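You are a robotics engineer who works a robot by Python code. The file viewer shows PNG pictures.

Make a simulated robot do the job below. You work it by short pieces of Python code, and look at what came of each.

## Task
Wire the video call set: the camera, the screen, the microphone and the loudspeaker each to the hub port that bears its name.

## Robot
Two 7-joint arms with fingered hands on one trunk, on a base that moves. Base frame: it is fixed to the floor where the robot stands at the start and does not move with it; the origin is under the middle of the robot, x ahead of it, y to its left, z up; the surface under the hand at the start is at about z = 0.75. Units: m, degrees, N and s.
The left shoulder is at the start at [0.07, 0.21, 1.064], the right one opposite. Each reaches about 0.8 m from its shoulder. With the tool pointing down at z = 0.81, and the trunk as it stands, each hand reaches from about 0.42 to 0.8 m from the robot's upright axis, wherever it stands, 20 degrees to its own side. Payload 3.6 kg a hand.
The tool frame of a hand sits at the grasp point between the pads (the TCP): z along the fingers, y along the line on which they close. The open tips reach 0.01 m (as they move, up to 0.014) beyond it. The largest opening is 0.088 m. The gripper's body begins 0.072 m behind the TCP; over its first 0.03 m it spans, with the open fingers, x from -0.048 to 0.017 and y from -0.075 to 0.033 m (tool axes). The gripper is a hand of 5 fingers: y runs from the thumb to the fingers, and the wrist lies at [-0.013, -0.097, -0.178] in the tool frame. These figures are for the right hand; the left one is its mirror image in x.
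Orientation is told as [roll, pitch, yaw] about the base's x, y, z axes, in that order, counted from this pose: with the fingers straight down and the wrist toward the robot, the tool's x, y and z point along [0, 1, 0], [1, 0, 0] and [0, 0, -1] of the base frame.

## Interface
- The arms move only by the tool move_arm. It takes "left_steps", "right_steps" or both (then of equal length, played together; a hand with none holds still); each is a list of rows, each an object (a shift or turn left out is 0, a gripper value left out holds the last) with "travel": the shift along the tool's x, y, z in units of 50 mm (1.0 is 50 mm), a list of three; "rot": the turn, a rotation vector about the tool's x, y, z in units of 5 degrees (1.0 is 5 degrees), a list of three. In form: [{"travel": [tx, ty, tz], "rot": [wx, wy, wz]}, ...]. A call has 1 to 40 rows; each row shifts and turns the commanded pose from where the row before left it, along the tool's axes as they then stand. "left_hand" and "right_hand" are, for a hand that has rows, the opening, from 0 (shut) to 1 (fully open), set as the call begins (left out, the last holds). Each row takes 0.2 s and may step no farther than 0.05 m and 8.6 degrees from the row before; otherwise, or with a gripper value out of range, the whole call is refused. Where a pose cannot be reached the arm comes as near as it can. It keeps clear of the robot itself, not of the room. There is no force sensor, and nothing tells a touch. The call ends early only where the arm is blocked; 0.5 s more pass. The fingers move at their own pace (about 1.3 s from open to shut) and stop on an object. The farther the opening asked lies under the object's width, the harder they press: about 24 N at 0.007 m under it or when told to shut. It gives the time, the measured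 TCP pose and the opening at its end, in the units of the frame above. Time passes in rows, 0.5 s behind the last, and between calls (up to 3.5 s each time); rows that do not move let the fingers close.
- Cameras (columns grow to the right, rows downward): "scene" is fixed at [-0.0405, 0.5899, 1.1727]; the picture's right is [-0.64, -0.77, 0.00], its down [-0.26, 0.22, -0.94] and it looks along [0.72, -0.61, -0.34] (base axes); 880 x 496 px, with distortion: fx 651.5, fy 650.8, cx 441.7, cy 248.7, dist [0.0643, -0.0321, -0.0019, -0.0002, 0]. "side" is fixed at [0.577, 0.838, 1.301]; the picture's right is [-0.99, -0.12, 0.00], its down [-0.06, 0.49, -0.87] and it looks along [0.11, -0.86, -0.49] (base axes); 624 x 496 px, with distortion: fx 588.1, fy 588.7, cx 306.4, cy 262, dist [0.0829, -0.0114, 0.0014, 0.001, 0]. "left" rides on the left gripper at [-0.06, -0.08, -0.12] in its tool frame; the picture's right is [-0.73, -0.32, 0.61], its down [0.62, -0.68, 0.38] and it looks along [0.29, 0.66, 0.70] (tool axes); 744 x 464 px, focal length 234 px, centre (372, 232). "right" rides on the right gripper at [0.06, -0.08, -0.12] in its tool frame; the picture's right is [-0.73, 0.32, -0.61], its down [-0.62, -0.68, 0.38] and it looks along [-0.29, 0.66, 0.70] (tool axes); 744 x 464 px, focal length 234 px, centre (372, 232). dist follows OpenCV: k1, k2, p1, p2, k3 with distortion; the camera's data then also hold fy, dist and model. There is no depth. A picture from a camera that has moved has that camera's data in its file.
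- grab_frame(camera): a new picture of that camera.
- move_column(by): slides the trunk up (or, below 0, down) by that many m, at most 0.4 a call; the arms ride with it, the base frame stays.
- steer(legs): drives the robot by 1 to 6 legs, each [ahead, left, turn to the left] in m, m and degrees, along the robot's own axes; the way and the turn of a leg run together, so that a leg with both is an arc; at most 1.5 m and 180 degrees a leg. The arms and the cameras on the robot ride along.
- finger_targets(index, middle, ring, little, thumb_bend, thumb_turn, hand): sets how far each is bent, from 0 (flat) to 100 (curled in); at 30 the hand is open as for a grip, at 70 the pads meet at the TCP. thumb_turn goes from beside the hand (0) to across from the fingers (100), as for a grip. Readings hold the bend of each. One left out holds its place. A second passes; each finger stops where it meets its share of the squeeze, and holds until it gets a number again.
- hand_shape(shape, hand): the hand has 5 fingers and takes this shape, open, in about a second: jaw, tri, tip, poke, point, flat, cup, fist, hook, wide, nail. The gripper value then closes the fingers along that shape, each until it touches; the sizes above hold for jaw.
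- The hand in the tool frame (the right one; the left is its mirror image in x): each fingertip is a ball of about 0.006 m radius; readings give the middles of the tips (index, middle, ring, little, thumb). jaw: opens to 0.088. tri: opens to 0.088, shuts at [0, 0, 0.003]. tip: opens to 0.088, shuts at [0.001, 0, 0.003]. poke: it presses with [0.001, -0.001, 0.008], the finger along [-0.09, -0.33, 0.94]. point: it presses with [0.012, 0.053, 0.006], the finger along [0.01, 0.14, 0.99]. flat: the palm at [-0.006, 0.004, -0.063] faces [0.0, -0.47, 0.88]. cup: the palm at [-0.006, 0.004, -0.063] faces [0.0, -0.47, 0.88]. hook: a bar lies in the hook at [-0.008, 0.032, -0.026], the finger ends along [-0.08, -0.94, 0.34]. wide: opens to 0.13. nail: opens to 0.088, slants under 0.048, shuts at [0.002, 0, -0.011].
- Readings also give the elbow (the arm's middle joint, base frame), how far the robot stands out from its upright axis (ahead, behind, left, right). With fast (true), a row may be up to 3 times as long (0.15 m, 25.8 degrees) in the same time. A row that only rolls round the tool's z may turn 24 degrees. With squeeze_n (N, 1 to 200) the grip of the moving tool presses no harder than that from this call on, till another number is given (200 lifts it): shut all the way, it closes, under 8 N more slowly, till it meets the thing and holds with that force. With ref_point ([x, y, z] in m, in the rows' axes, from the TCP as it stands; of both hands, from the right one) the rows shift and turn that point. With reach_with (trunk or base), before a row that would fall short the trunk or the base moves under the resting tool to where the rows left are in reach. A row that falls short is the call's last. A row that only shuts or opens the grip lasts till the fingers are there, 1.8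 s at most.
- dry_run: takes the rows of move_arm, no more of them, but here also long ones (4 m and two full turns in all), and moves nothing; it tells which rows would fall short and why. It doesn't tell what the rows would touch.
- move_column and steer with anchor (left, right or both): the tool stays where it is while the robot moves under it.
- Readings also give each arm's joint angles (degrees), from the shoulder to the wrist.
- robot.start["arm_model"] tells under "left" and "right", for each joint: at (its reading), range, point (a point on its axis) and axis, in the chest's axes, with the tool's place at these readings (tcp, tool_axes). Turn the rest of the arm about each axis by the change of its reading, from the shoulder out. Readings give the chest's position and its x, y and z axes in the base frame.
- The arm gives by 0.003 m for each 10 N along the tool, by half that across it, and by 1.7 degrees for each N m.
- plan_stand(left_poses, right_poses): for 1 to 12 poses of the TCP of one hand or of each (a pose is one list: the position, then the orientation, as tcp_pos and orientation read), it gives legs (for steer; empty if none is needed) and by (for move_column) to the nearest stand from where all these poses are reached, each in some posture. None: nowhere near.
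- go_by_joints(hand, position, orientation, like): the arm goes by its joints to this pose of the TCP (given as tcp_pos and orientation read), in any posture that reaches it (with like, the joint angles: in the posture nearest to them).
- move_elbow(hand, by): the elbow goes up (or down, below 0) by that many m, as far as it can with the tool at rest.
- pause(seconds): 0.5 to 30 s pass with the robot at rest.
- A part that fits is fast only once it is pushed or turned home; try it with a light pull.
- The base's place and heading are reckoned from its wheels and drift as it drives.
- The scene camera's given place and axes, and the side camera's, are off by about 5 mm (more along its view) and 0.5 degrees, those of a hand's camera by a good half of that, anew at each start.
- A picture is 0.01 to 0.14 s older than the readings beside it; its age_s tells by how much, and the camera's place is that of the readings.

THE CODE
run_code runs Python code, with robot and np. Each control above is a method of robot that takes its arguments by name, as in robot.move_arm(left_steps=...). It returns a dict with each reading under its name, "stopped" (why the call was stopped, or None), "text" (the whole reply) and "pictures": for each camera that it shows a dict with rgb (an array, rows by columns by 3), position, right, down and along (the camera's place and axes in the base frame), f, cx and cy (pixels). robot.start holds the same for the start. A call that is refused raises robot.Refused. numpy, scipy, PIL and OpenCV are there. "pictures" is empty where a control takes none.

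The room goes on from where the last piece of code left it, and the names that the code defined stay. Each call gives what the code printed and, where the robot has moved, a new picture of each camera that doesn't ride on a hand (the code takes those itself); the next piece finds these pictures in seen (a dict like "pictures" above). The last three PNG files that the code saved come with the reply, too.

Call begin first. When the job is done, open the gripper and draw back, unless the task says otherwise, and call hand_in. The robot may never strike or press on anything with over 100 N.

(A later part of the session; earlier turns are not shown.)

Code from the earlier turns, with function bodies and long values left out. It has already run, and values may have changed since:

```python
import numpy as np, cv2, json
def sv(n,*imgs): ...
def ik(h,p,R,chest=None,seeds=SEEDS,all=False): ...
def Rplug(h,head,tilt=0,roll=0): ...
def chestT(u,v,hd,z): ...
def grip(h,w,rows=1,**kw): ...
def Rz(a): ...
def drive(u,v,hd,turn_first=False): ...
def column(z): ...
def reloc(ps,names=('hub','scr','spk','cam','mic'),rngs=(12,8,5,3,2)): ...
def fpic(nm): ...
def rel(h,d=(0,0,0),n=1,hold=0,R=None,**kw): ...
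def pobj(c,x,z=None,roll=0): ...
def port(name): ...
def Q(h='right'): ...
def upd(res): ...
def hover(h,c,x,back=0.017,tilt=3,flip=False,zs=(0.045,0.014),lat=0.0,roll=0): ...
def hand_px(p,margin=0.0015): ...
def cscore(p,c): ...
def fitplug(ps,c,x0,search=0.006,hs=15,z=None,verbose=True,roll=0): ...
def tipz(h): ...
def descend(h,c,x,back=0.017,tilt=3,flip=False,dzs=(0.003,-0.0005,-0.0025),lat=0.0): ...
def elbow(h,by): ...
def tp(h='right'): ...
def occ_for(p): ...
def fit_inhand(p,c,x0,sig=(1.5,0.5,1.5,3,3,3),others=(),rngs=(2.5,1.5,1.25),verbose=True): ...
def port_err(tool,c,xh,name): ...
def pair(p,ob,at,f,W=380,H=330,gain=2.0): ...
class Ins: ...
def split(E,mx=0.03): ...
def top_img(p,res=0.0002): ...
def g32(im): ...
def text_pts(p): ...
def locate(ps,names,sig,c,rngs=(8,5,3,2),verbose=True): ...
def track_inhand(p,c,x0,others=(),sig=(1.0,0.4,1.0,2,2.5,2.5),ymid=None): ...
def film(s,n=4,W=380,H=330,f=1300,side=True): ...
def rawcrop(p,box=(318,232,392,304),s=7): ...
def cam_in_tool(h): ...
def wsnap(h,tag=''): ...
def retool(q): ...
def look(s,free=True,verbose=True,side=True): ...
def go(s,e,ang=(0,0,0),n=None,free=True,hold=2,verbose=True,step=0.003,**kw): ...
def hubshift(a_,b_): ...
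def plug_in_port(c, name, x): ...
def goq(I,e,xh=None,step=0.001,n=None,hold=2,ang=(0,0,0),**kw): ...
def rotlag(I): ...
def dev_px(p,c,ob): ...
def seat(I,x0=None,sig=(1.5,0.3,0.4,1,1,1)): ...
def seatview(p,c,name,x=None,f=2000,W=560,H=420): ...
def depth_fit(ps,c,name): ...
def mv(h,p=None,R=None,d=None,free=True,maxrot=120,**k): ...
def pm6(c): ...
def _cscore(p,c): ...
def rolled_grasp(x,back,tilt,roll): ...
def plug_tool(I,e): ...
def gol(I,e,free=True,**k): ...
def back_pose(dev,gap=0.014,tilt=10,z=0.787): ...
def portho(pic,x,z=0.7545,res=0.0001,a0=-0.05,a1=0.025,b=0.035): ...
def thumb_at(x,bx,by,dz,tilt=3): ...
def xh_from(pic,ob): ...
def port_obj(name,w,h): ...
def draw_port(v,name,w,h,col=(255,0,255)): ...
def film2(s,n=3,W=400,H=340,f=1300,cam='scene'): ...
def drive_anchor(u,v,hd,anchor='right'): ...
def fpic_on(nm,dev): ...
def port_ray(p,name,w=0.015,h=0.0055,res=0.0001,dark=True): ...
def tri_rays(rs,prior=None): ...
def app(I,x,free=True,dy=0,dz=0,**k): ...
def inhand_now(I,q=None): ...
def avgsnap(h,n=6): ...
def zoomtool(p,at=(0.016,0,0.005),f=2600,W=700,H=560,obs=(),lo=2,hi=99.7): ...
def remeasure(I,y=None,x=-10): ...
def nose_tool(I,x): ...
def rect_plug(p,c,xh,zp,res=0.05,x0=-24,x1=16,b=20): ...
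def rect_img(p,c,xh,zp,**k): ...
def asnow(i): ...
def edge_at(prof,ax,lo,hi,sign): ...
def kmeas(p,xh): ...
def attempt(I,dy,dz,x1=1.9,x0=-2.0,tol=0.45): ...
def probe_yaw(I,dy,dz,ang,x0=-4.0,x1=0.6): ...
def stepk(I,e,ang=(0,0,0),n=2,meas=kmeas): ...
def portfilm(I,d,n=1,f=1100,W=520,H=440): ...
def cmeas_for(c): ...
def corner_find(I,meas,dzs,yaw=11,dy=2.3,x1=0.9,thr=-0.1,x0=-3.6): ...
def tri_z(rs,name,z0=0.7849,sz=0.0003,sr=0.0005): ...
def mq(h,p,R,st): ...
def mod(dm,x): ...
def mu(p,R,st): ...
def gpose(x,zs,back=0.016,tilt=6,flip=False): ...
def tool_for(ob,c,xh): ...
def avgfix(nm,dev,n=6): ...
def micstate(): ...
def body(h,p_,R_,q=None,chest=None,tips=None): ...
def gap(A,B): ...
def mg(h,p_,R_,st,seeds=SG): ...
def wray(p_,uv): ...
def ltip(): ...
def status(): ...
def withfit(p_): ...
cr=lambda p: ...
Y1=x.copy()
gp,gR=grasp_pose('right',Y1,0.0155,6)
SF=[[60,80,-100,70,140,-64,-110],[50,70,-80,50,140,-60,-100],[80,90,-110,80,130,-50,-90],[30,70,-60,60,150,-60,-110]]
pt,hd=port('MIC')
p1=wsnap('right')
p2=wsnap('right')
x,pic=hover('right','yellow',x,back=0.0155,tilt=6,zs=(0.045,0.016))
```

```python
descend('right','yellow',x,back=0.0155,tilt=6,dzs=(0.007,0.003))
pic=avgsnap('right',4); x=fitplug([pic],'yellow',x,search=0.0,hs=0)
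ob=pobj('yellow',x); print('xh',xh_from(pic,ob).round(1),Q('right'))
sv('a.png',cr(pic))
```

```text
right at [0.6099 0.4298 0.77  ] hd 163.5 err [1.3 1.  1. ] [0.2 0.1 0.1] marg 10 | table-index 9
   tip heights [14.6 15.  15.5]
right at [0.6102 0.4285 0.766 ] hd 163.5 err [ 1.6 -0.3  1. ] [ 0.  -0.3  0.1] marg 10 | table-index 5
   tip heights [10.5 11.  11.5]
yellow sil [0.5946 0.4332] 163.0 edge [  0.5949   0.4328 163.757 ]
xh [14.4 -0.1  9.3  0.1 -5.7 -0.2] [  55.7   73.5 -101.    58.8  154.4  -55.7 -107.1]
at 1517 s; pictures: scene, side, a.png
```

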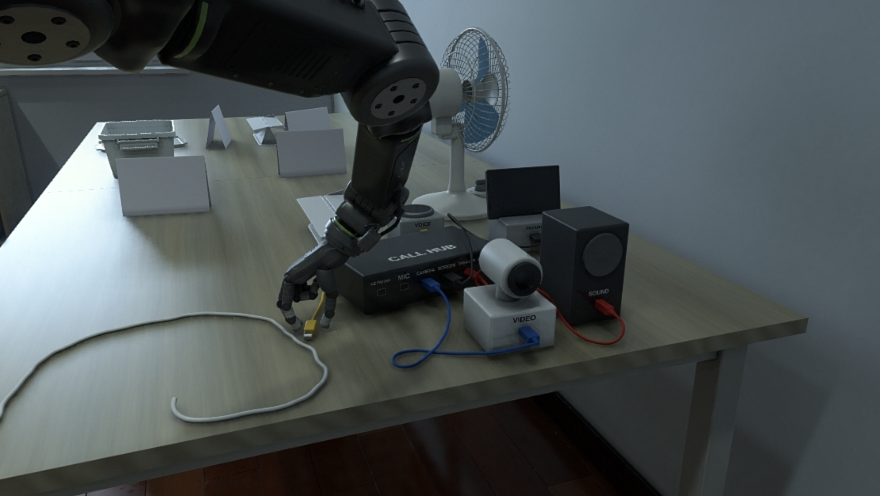

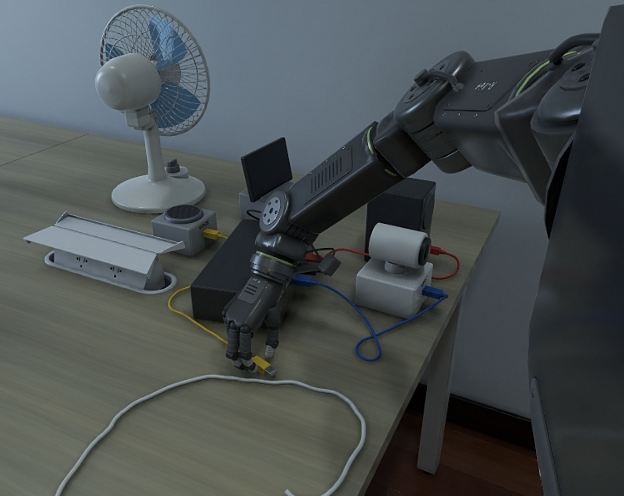

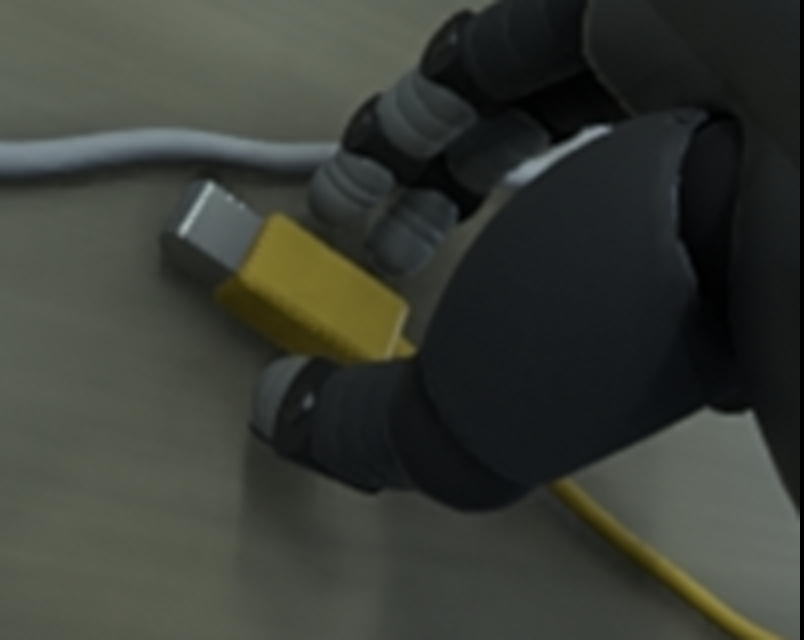

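```python
for it in range(2):
    tt,RR=tool_for(ob,'yellow',[15.5,-0.3,5.0,0,-6,0]); d=tt-pic['tool'][0]; print('d',(d*1000).round(1))
    if np.linalg.norm(d)<0.0006: break
    assert np.linalg.norm(d)<0.007
    d[2]=max(d[2],-(tipz('right').min()-6.3)/1000)
    rel('right',d*0.9,n=2,hold=2); pic=avgsnap('right',4); x=fitplug([pic],'yellow',x,search=0.0,hs=0); ob=pobj('yellow',x)
    print('xh',xh_from(pic,ob).round(1),tipz('right').round(1))
sv('a.png',cr(pic))
```

```text
d [ 0.7  0.1 -4.5]
yellow sil [0.5938 0.4335] 162.5 edge [  0.5939   0.4327 163.8126]
xh [15.1 -0.7  4.6  0.1 -5.7 -0.2] [5.3 5.8 6.3]
d [ 0.3 -0.4  0.2]
at 1518 s; pictures: scene, side, a.png
```

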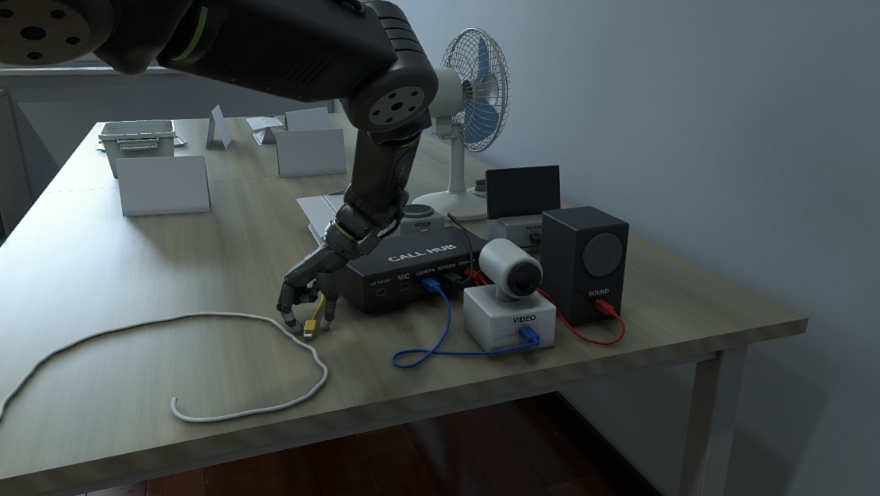

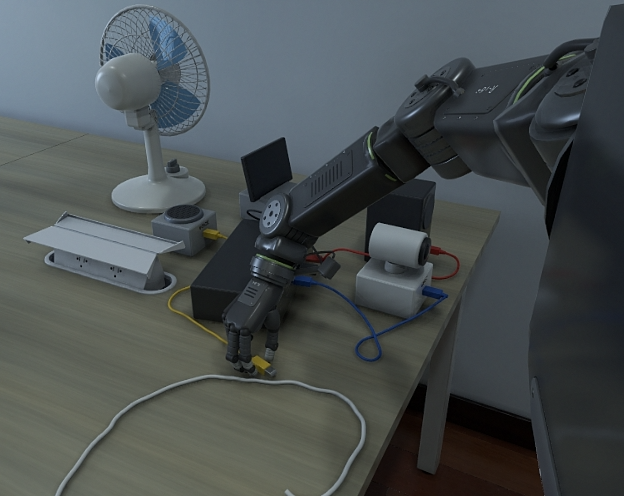

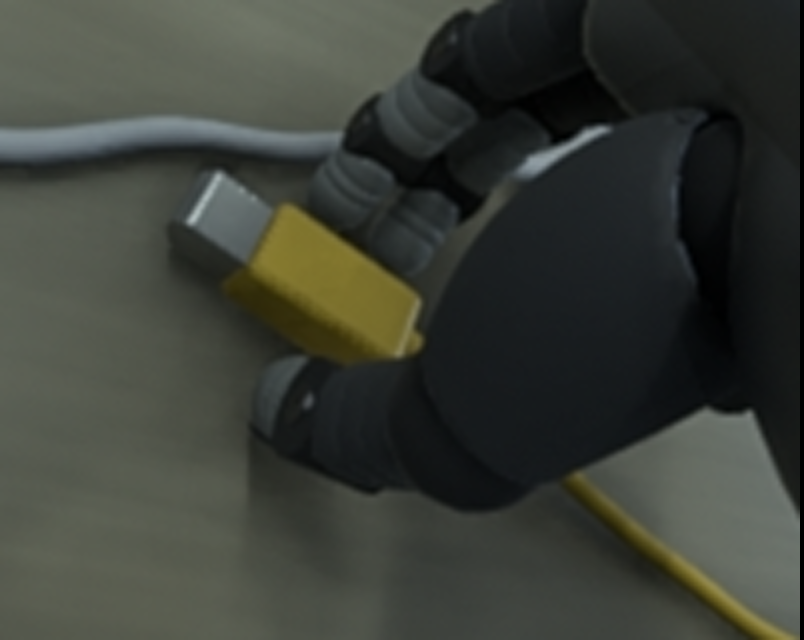

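```python
rel('right',[0.0002,-0.0002,0.0007],hold=2); print(tipz('right').round(1))
pic0=avgsnap('right',4); xh0=xh_from(pic0,ob); print('before',xh0.round(1))
grip('right',0,squeeze_n=14)
pic=avgsnap('right',4); xh1=track_inhand(pic,'yellow',xh0); print('closed',xh1.round(1))
rel('right',[0,0,0.02],n=4,hold=1); picL=avgsnap('right',6); xh=track_inhand(picL,'yellow',xh1); print('lifted',xh.round(1),tp())
sv('a.png',cr(pic),cr(picL)); sv('b.png',rect_img(picL,'yellow',xh,4.0),rect_img(picL,'yellow',xh0,4.0))
```

```text
[4.9 5.4 5.9]
before [17.3 -0.2  4.5  0.1 -5.7 -0.2]
right width 0.0073 bend [65.0, 66.0, 97.0, 98.0, 65.0, 100.0] 
   tips mm [[8.2, 9.0, 3.9], [-8.1, 10.1, 2.3], [-20.9, -5.4, -48.4], [-30.0, -6.5, -53.9], [-1.4, -13.6, 3.3]]
closed [13.9 -0.3 10.2 -0.5 -7.5 -2.1]
lifted [13.5 -0.3 11.3  0.3 -8.4 -5.4] ([[8.2, 9.0, 3.9], [-7.5, 10.4, 3.0], [-1.4, -13.6, 3.3]], 0.0064)
at 1522 s; pictures: scene, side, a.png, b.png
```

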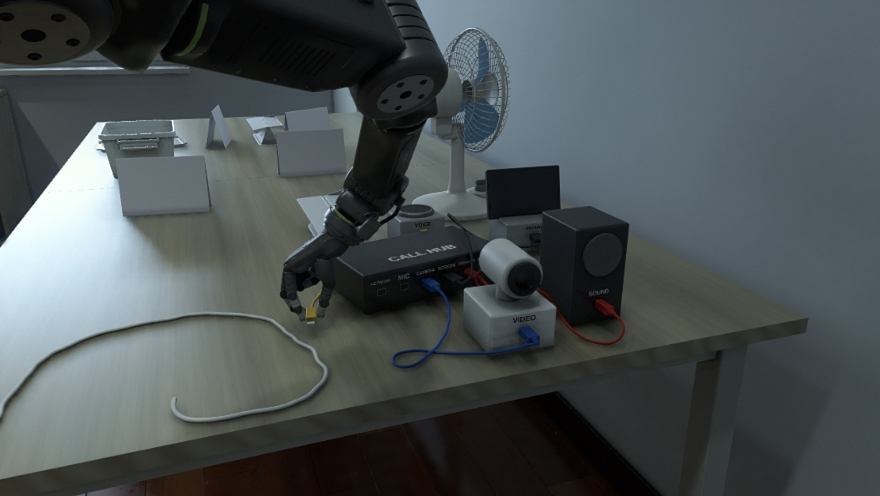

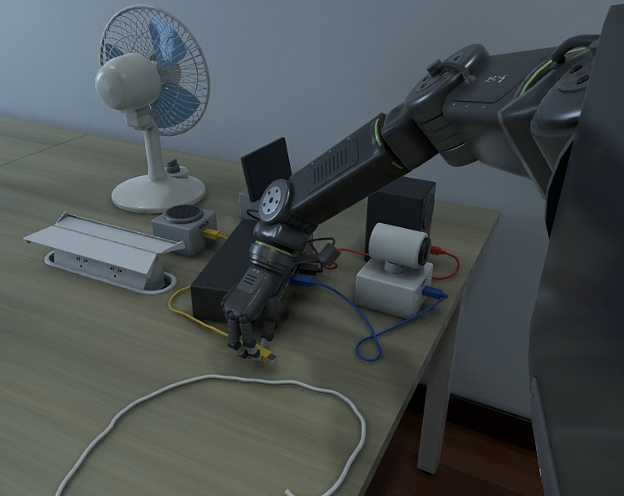

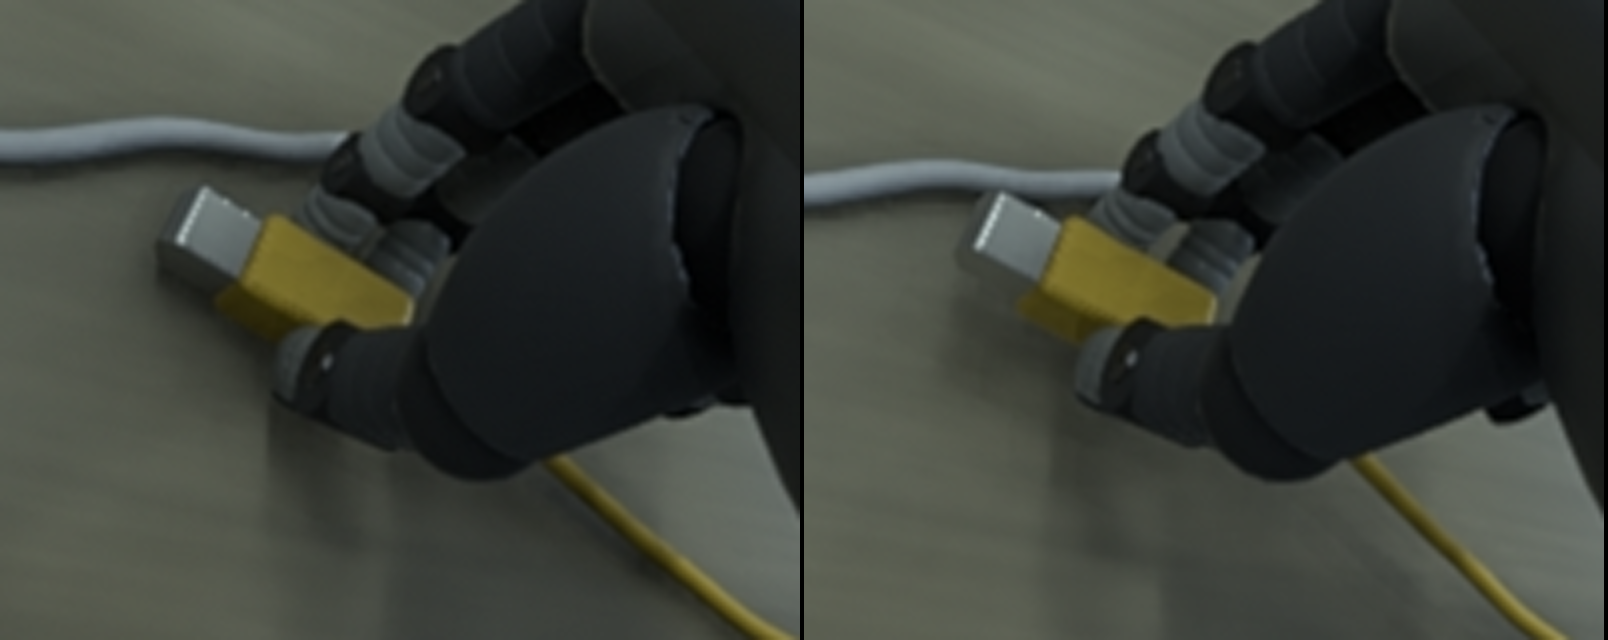

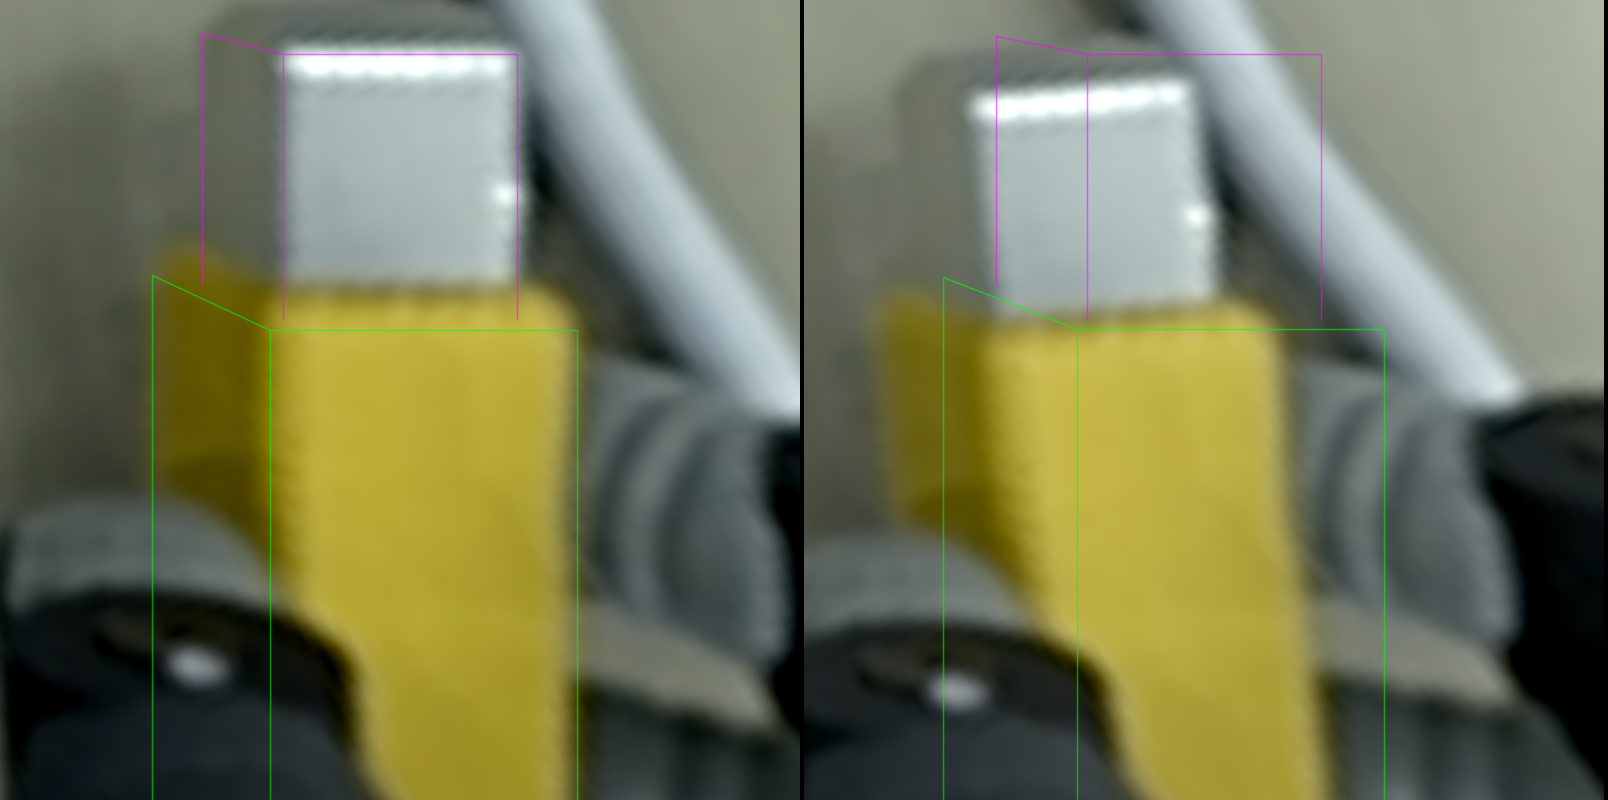

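```python
rel('right',[0,0,-0.012],n=3,hold=2); print(tipz('right').round(1))
dz=(6.6-tipz('right').min())/1000; rel('right',[0,0,dz*0.85],n=3,hold=2); print(tipz('right').round(1))
grip('right',0.024,squeeze_n=14)
pic=avgsnap('right',4); x=fitplug([pic],'yellow',x,search=0.003,hs=0); ob=pobj('yellow',x); print('xh',xh_from(pic,ob).round(1),tipz('right').round(1))
sv('a.png',cr(pic))
```

```text
[14.9 14.  14.7]
[8.4 7.7 8.4]
right width 0.0234 bend [58.0, 60.0, 96.0, 98.0, 59.0, 100.0] 
   tips mm [[6.8, 17.6, 3.7], [-7.0, 18.1, 3.1], [-21.2, -5.8, -48.5], [-30.5, -7.6, -54.4], [0.7, -18.9, 3.1]]
yellow sil [0.593  0.4319] 163.5 edge [  0.5932   0.4313 163.3726]
xh [15.6 -2.5  6.5 -0.  -5.6  0.2] [8.4 7.6 8.4]
at 1525 s; pictures: scene, side, a.png
```

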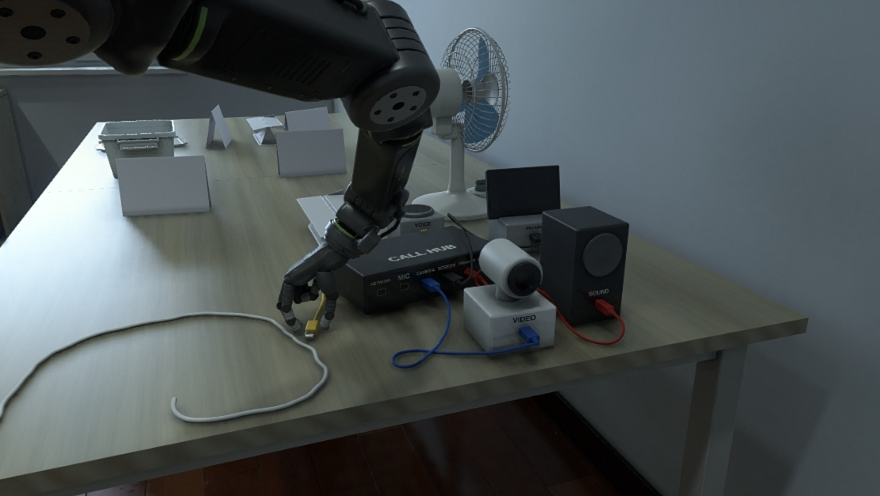

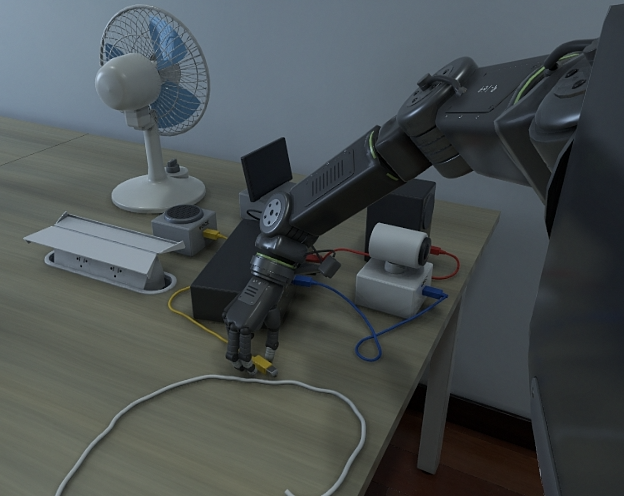

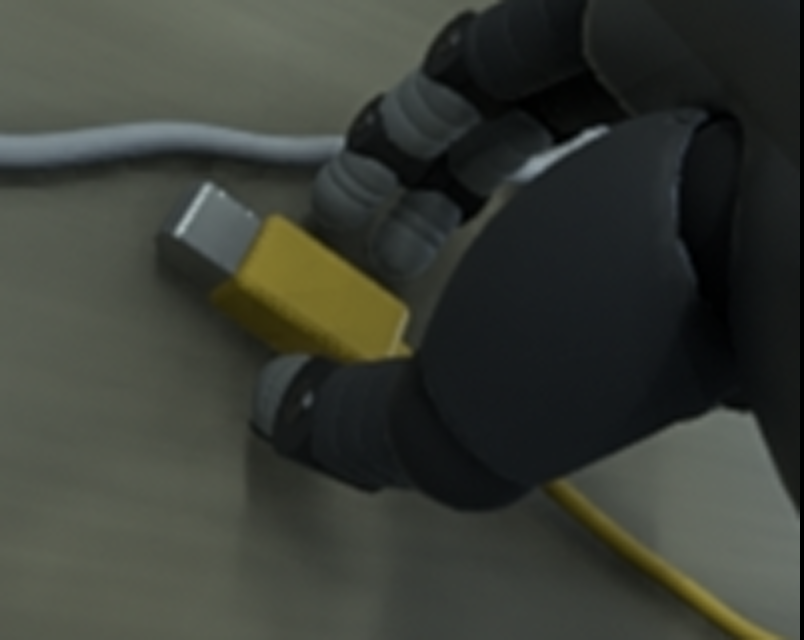

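```python
for it in range(3):
    tt,RR=tool_for(ob,'yellow',[15.5,-0.5,5.5,0,-6,0]); d=tt-pic['tool'][0]; print('d',(d*1000).round(1))
    if np.linalg.norm(d)<0.0008: break
    assert np.linalg.norm(d)<0.007
    d[2]=max(d[2],-(tipz('right').min()-6.6)/1000)
    rel('right',d*0.7,n=1,hold=2); pic=avgsnap('right',4); x=fitplug([pic],'yellow',x,search=0.0,hs=0); ob=pobj('yellow',x)
    print('xh',xh_from(pic,ob).round(1),tipz('right').round(1))
xh0=xh_from(pic,ob)
grip('right',0,squeeze_n=14)
picC=avgsnap('right',4); xc=fitplug([picC],'yellow',x,search=0.0,hs=0); print('closed',xh_from(picC,pobj('yellow',xc)).round(1),tipz('right').round(1))
sv('a.png',cr(pic),cr(picC))
```

```text
d [-0.7 -1.9 -1.1]
yellow sil [0.5921 0.4309] 164.0 edge [  0.5921   0.4306 163.2443]
xh [16.7 -1.3  5.8 -0.  -5.6  0.2] [7.1 6.3 7.1]
d [-1.4 -0.5 -0.3]
yellow sil [0.593  0.4315] 163.3 edge [  0.5921   0.4312 163.3308]
xh [17.5 -0.9  5.7 -0.  -5.7  0.2] [7.2 6.4 7.2]
d [-2.   0.1 -0.1]
yellow sil [0.5926 0.4311] 162.3 edge [  0.5918   0.4306 163.2182]
xh [16.  -1.   6.  -0.  -5.8  0.3] [7.6 6.8 7.6]
right width 0.0104 bend [65.0, 66.0, 97.0, 98.0, 64.0, 100.0] 
   tips mm [[7.7, 9.9, 3.9], [-7.4, 11.6, 3.1], [-20.7, -6.4, -49.2], [-30.1, -5.7, -53.3], [0.4, -11.8, 2.0]]
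yellow sil [0.5929 0.4291] 163.3 edge [  0.5931   0.4285 165.9107]
closed [14.2 -2.6  5.6  0.2 -5.8 -2.4] [7.3 6.6 8.5]
at 1529 s; pictures: scene, side, a.png
```

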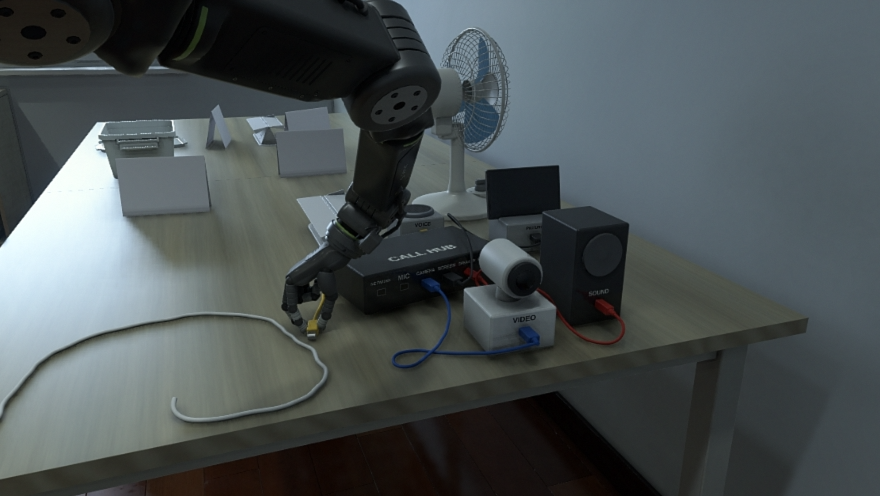

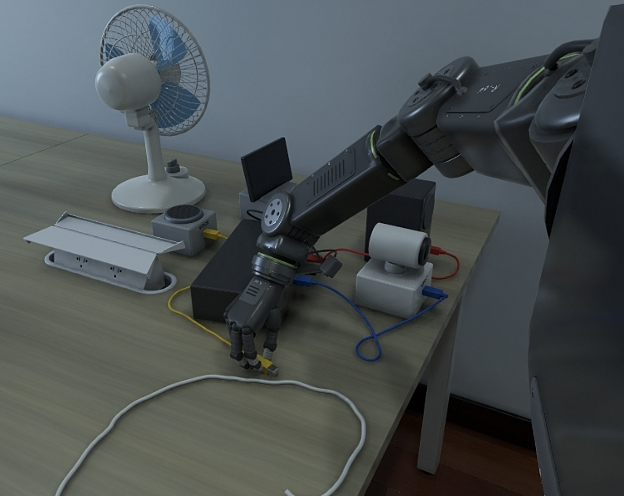

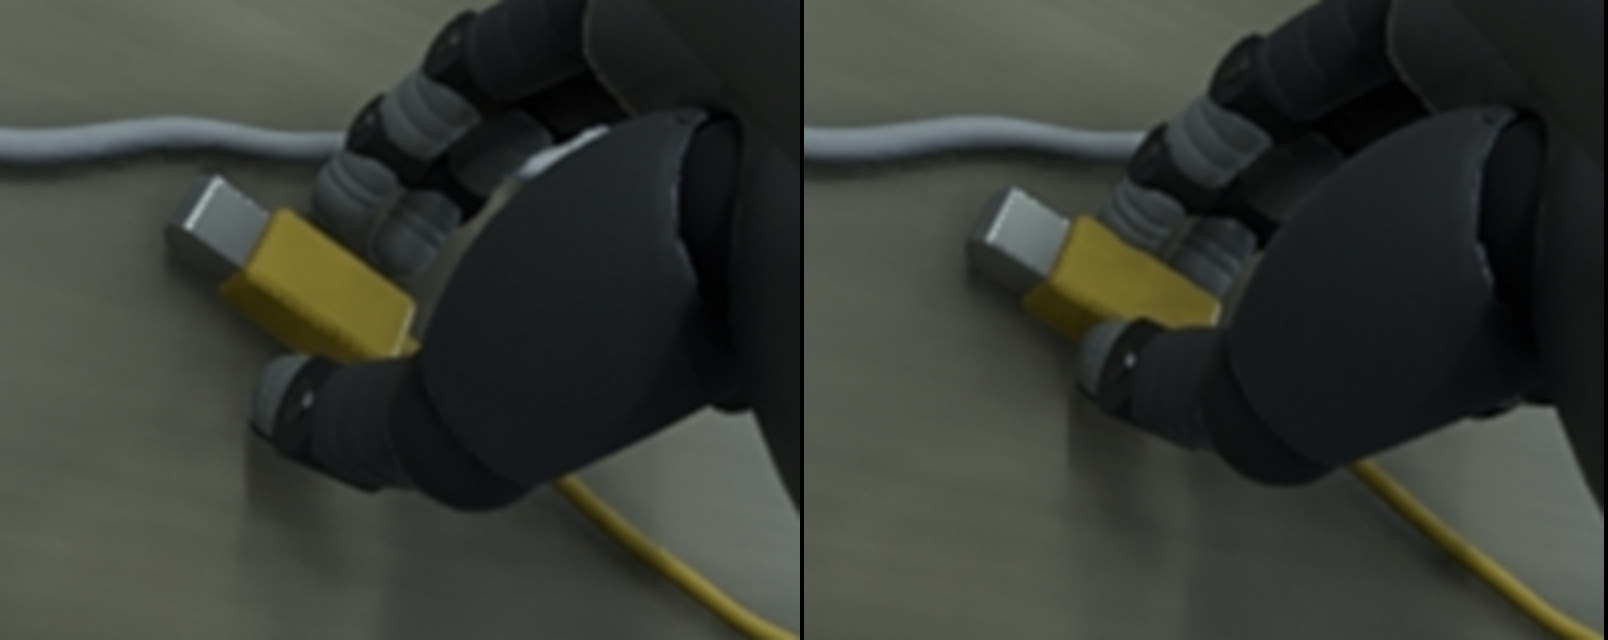

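```python
rel('right',[0,0,0.025],n=4,hold=1); picL=avgsnap('right',6)
xh=track_inhand(picL,'yellow',[15,-2,5.6,0,-5.8,-2.4],ymid=-1.8); print('lifted',xh.round(1),tp())
XH_L=xh.copy(); 
mv('right',[0.62,0.40,0.88],Rplug('right',160,6),step=0.012)
mv('right',[0.615,0.33,0.945],Rplug('right',145,6),step=0.012)
p1=avgsnap('right',4); print(Q('right'),tp(),track_inhand(p1,'yellow',xh,ymid=-1.8).round(1))
sv('a.png',p1['rgb']); sv('b.png',rect_img(picL,'yellow',xh,4.0),rect_img(p1,'yellow',xh,4.0))
```

```text
lifted [13.8 -1.7  6.7  0.5 -5.7 -2.2] ([[7.7, 9.9, 3.9], [-7.4, 11.6, 3.1], [0.4, -11.8, 2.0]], 0.01)
right at [0.6188 0.402  0.8792] hd 160.1 err [-1.2  2.  -0.8] [-0.2 -0.2  0.1] marg 16 | 
right at [0.6161 0.3295 0.9431] hd 145.0 err [ 1.1 -0.5 -1.9] [-0.2  0.1  0. ] marg 12 | 
[ 63.9  93.3 -83.   64.6 139.  -69.4 -80.9] ([[8.2, 8.7, 2.5], [-7.4, 11.6, 3.1], [0.3, -12.1, 1.3]], 0.0091) [13.1 -2.   7.5 -1.4 -9.1 -1.1]
at 1535 s; pictures: scene, side, a.png, b.png
```

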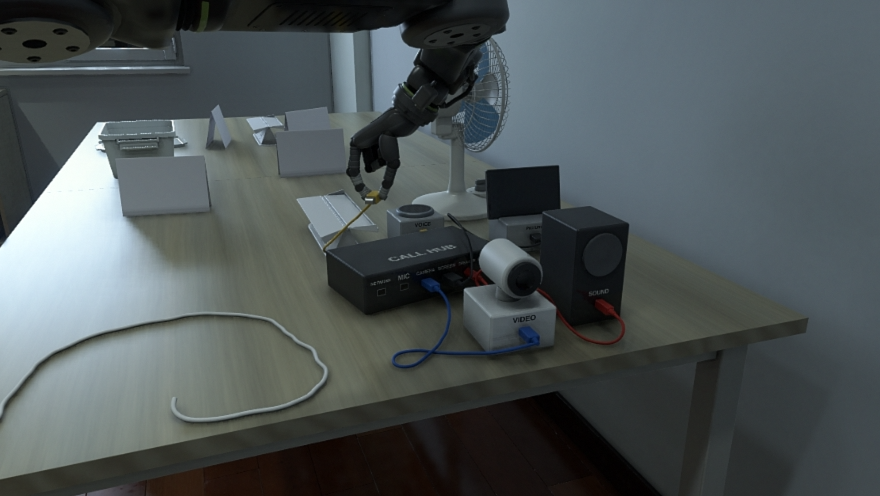

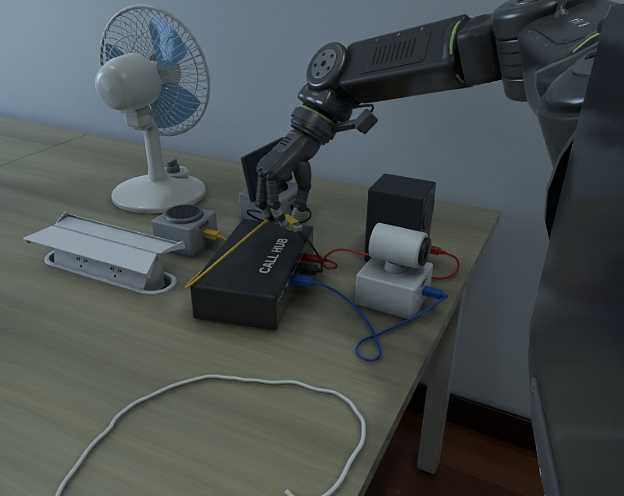

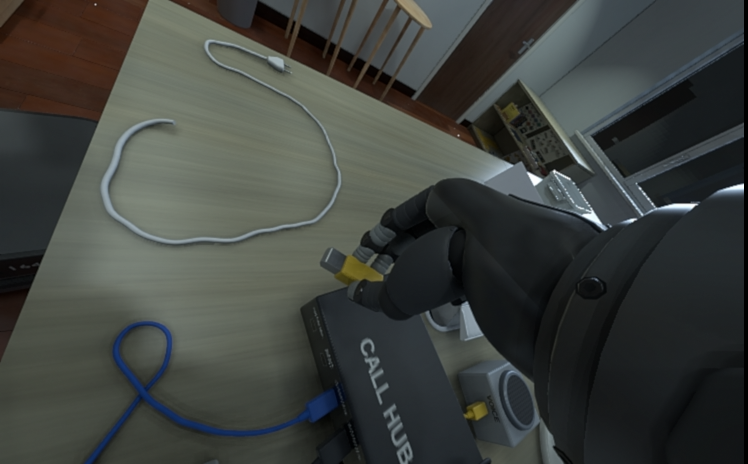

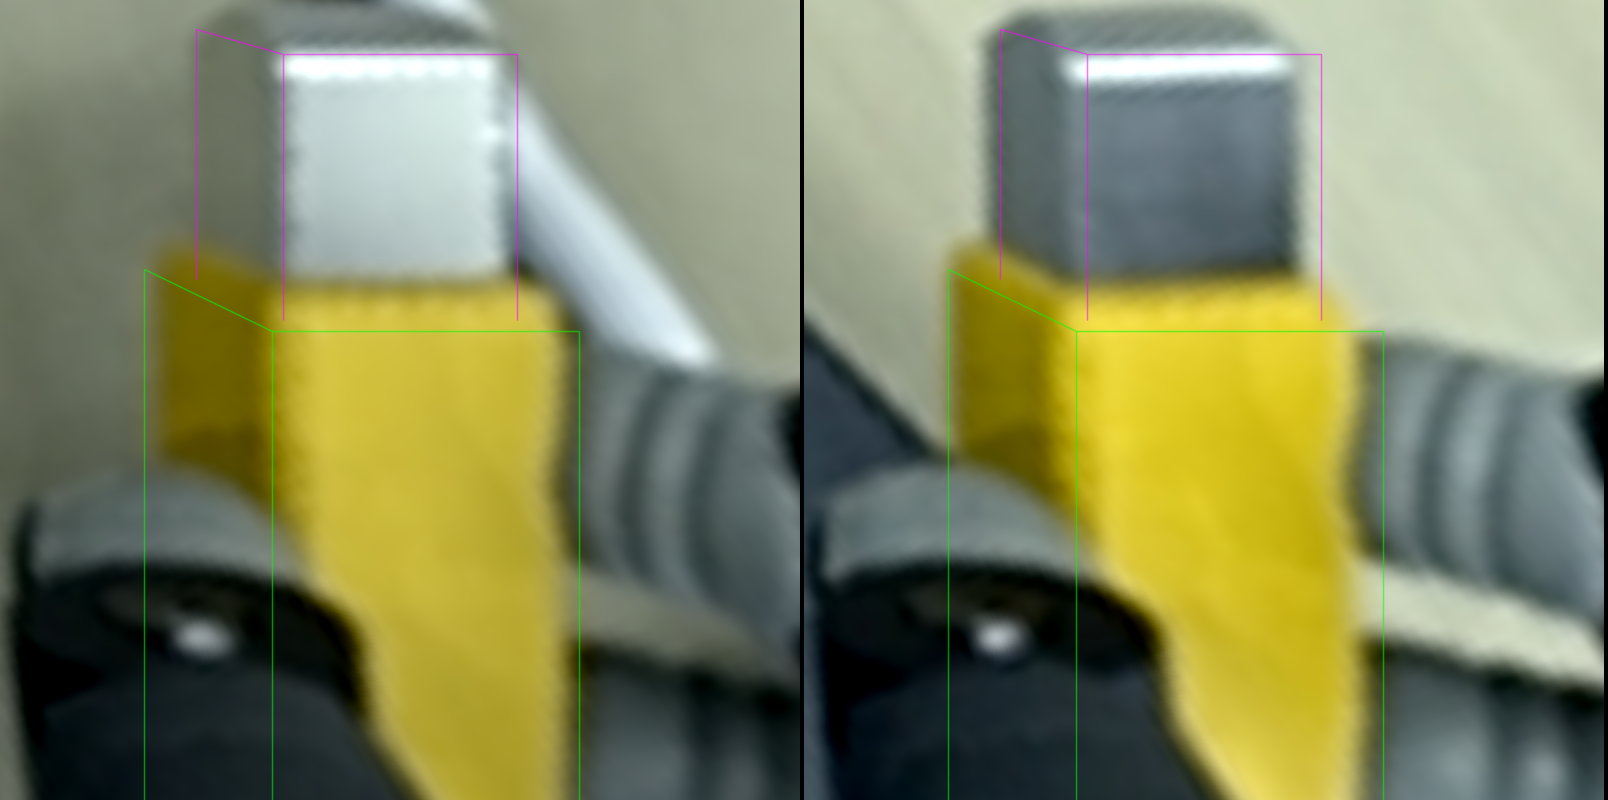

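```python
mv('right',[0.675,0.325,0.985],Rplug('right',130,6),step=0.010)
print(Q('right'),tp())
s1=fpic('side'); sc=fpic('scene'); p1=wsnap('right')
sv('a.png',cv2.resize(s1['rgb'][150:350,130:370],None,fx=3,fy=3,interpolation=cv2.INTER_CUBIC),cv2.resize(sc['rgb'][130:330,280:520],None,fx=3,fy=3,interpolation=cv2.INTER_CUBIC))
```

```text
right at [0.6752 0.3243 0.9839] hd 130.0 err [ 0.2 -0.7 -1.1] [-0.2 -0.3  0. ] marg 12 | 
[ 68.8  87.8 -75.8  57.7 128.6 -68.5 -62.2] ([[8.2, 8.7, 2.5], [-7.2, 10.1, 2.9], [0.2, -11.6, 3.0]], 0.0091)
at 1538 s; pictures: scene, side, a.png
```

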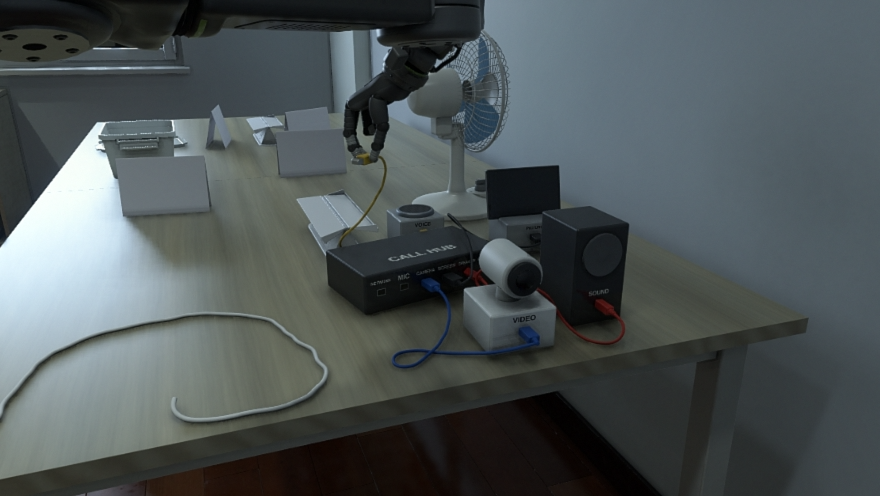

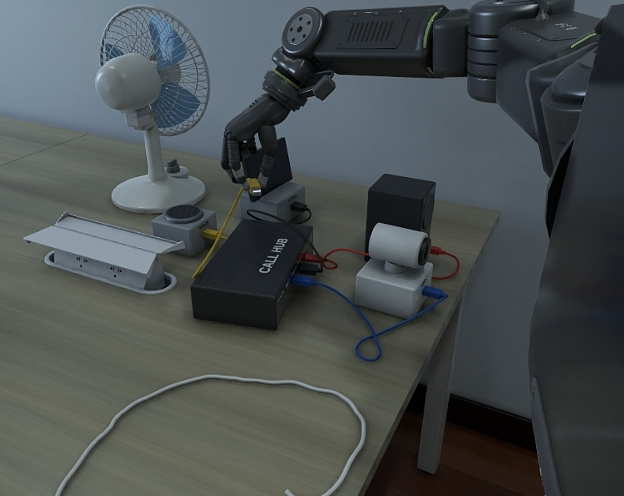

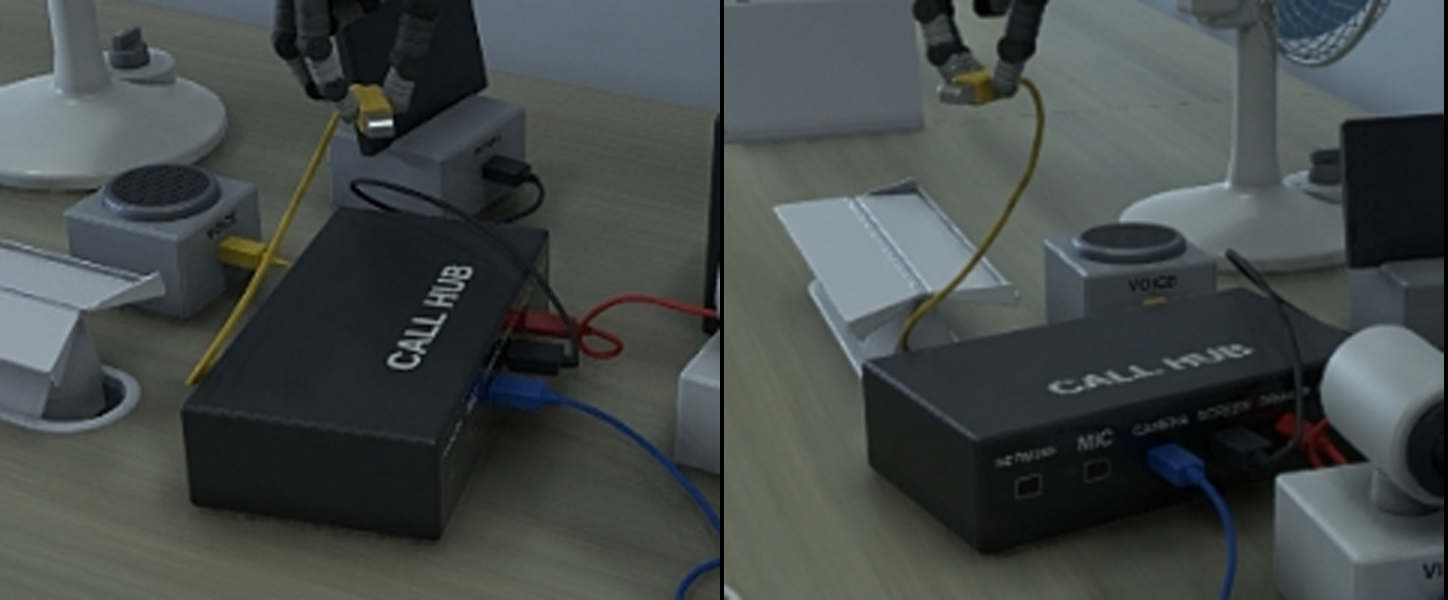

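```python
def two(box1=(130,150,400,350),box2=(280,130,550,330),k=3):
    s1=fpic('side'); sc=fpic('scene')
    z=lambda p,b:cv2.resize(p['rgb'][b[1]:b[3],b[0]:b[2]],None,fx=k,fy=k,interpolation=cv2.INTER_CUBIC)
    return z(s1,box1),z(sc,box2)
mv('right',[0.60,0.26,0.975],Rplug('right',100,6),step=0.010)
print(Q('right'),tp())
sv('a.png',*two())
```

```text
right at [0.6    0.2625 0.9745] hd 100.2 err [ 0.   2.5 -0.5] [0.1 0.  0.2] marg 31 | 
  WARNING shoulder [ 62.2 108.1 -83.8  77.9 132.8 -43.9 -41.1]
[ 62.2 108.1 -83.8  77.9 132.8 -43.9 -41.1] ([[6.9, 8.3, 3.7], [-7.2, 10.1, 2.9], [0.4, -12.1, 2.7]], 0.0092)
at 1540 s; pictures: scene, side, a.png
```

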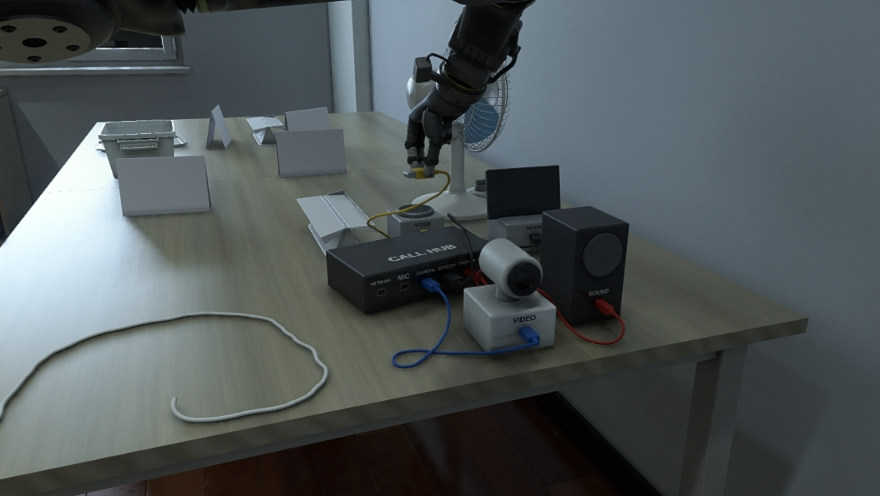

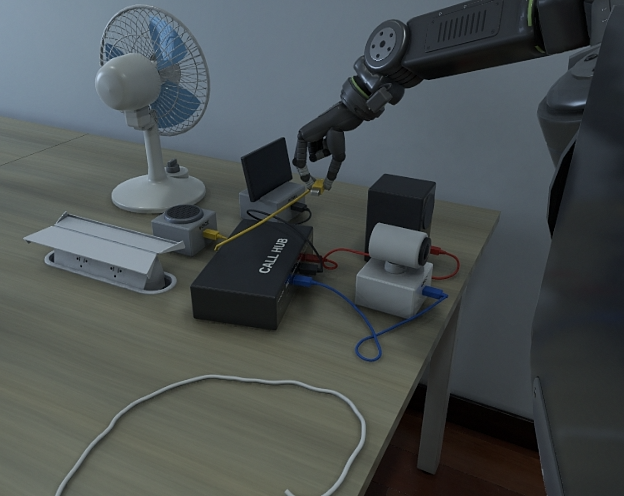

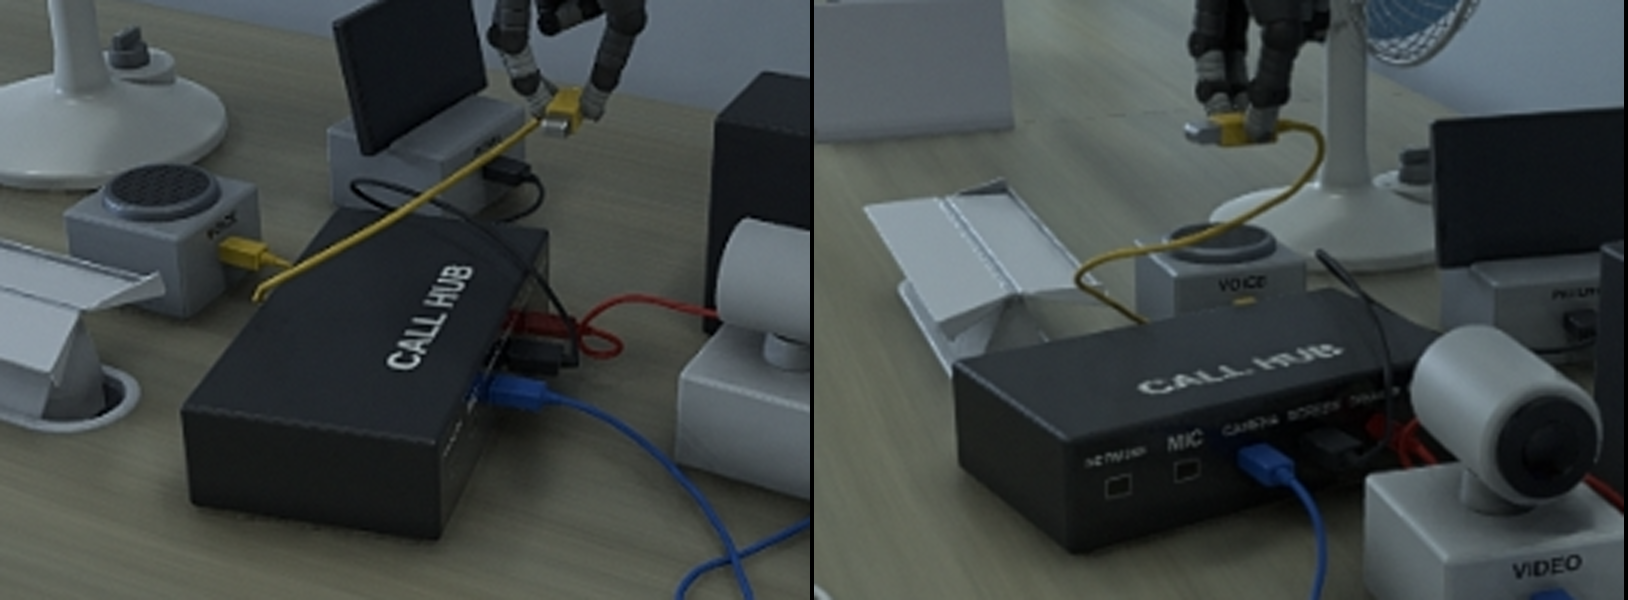

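```python
mv('right',[0.585,0.265,0.96],Rplug('right',60,6),step=0.010); print(Q('right'),tp()); A=two()
mv('right',[0.595,0.28,0.925],Rplug('right',35,6),step=0.010); print(Q('right'),tp()); B=two()
p1=avgsnap('right',4); print(track_inhand(p1,'yellow',xh,ymid=-1.8).round(1))
sv('a.png',*A); sv('b.png',*B); sv('c.png',p1['rgb'])
```

```text
right at [0.5856 0.2657 0.9616] hd 60.1 err [0.6 0.7 1.6] [-0.  -0.1  0.1] marg 27 | 
  WARNING shoulder [ 17.  120.3 -65.4  99.4  82.3 -11.   57.6]
[ 17.  120.3 -65.4  99.4  82.3 -11.   57.6] ([[6.9, 8.3, 3.7], [-7.2, 10.1, 2.9], [0.4, -12.1, 2.7]], 0.0092)
right at [0.5945 0.2782 0.9246] hd 35.2 err [-0.5 -1.8 -0.4] [0.  0.1 0.2] marg 37 | 
  WARNING shoulder [ 29.  110.  -66.7 103.5  51.2 -40.6 102. ]
[ 29.  110.  -66.7 103.5  51.2 -40.6 102. ] ([[6.9, 8.3, 3.7], [-7.2, 10.1, 2.9], [0.4, -12.1, 2.7]], 0.0092)
[14.8 -2.3  6.5 -0.4 -7.2 -2.5]
at 1545 s; pictures: scene, side, a.png, b.png, c.png
```

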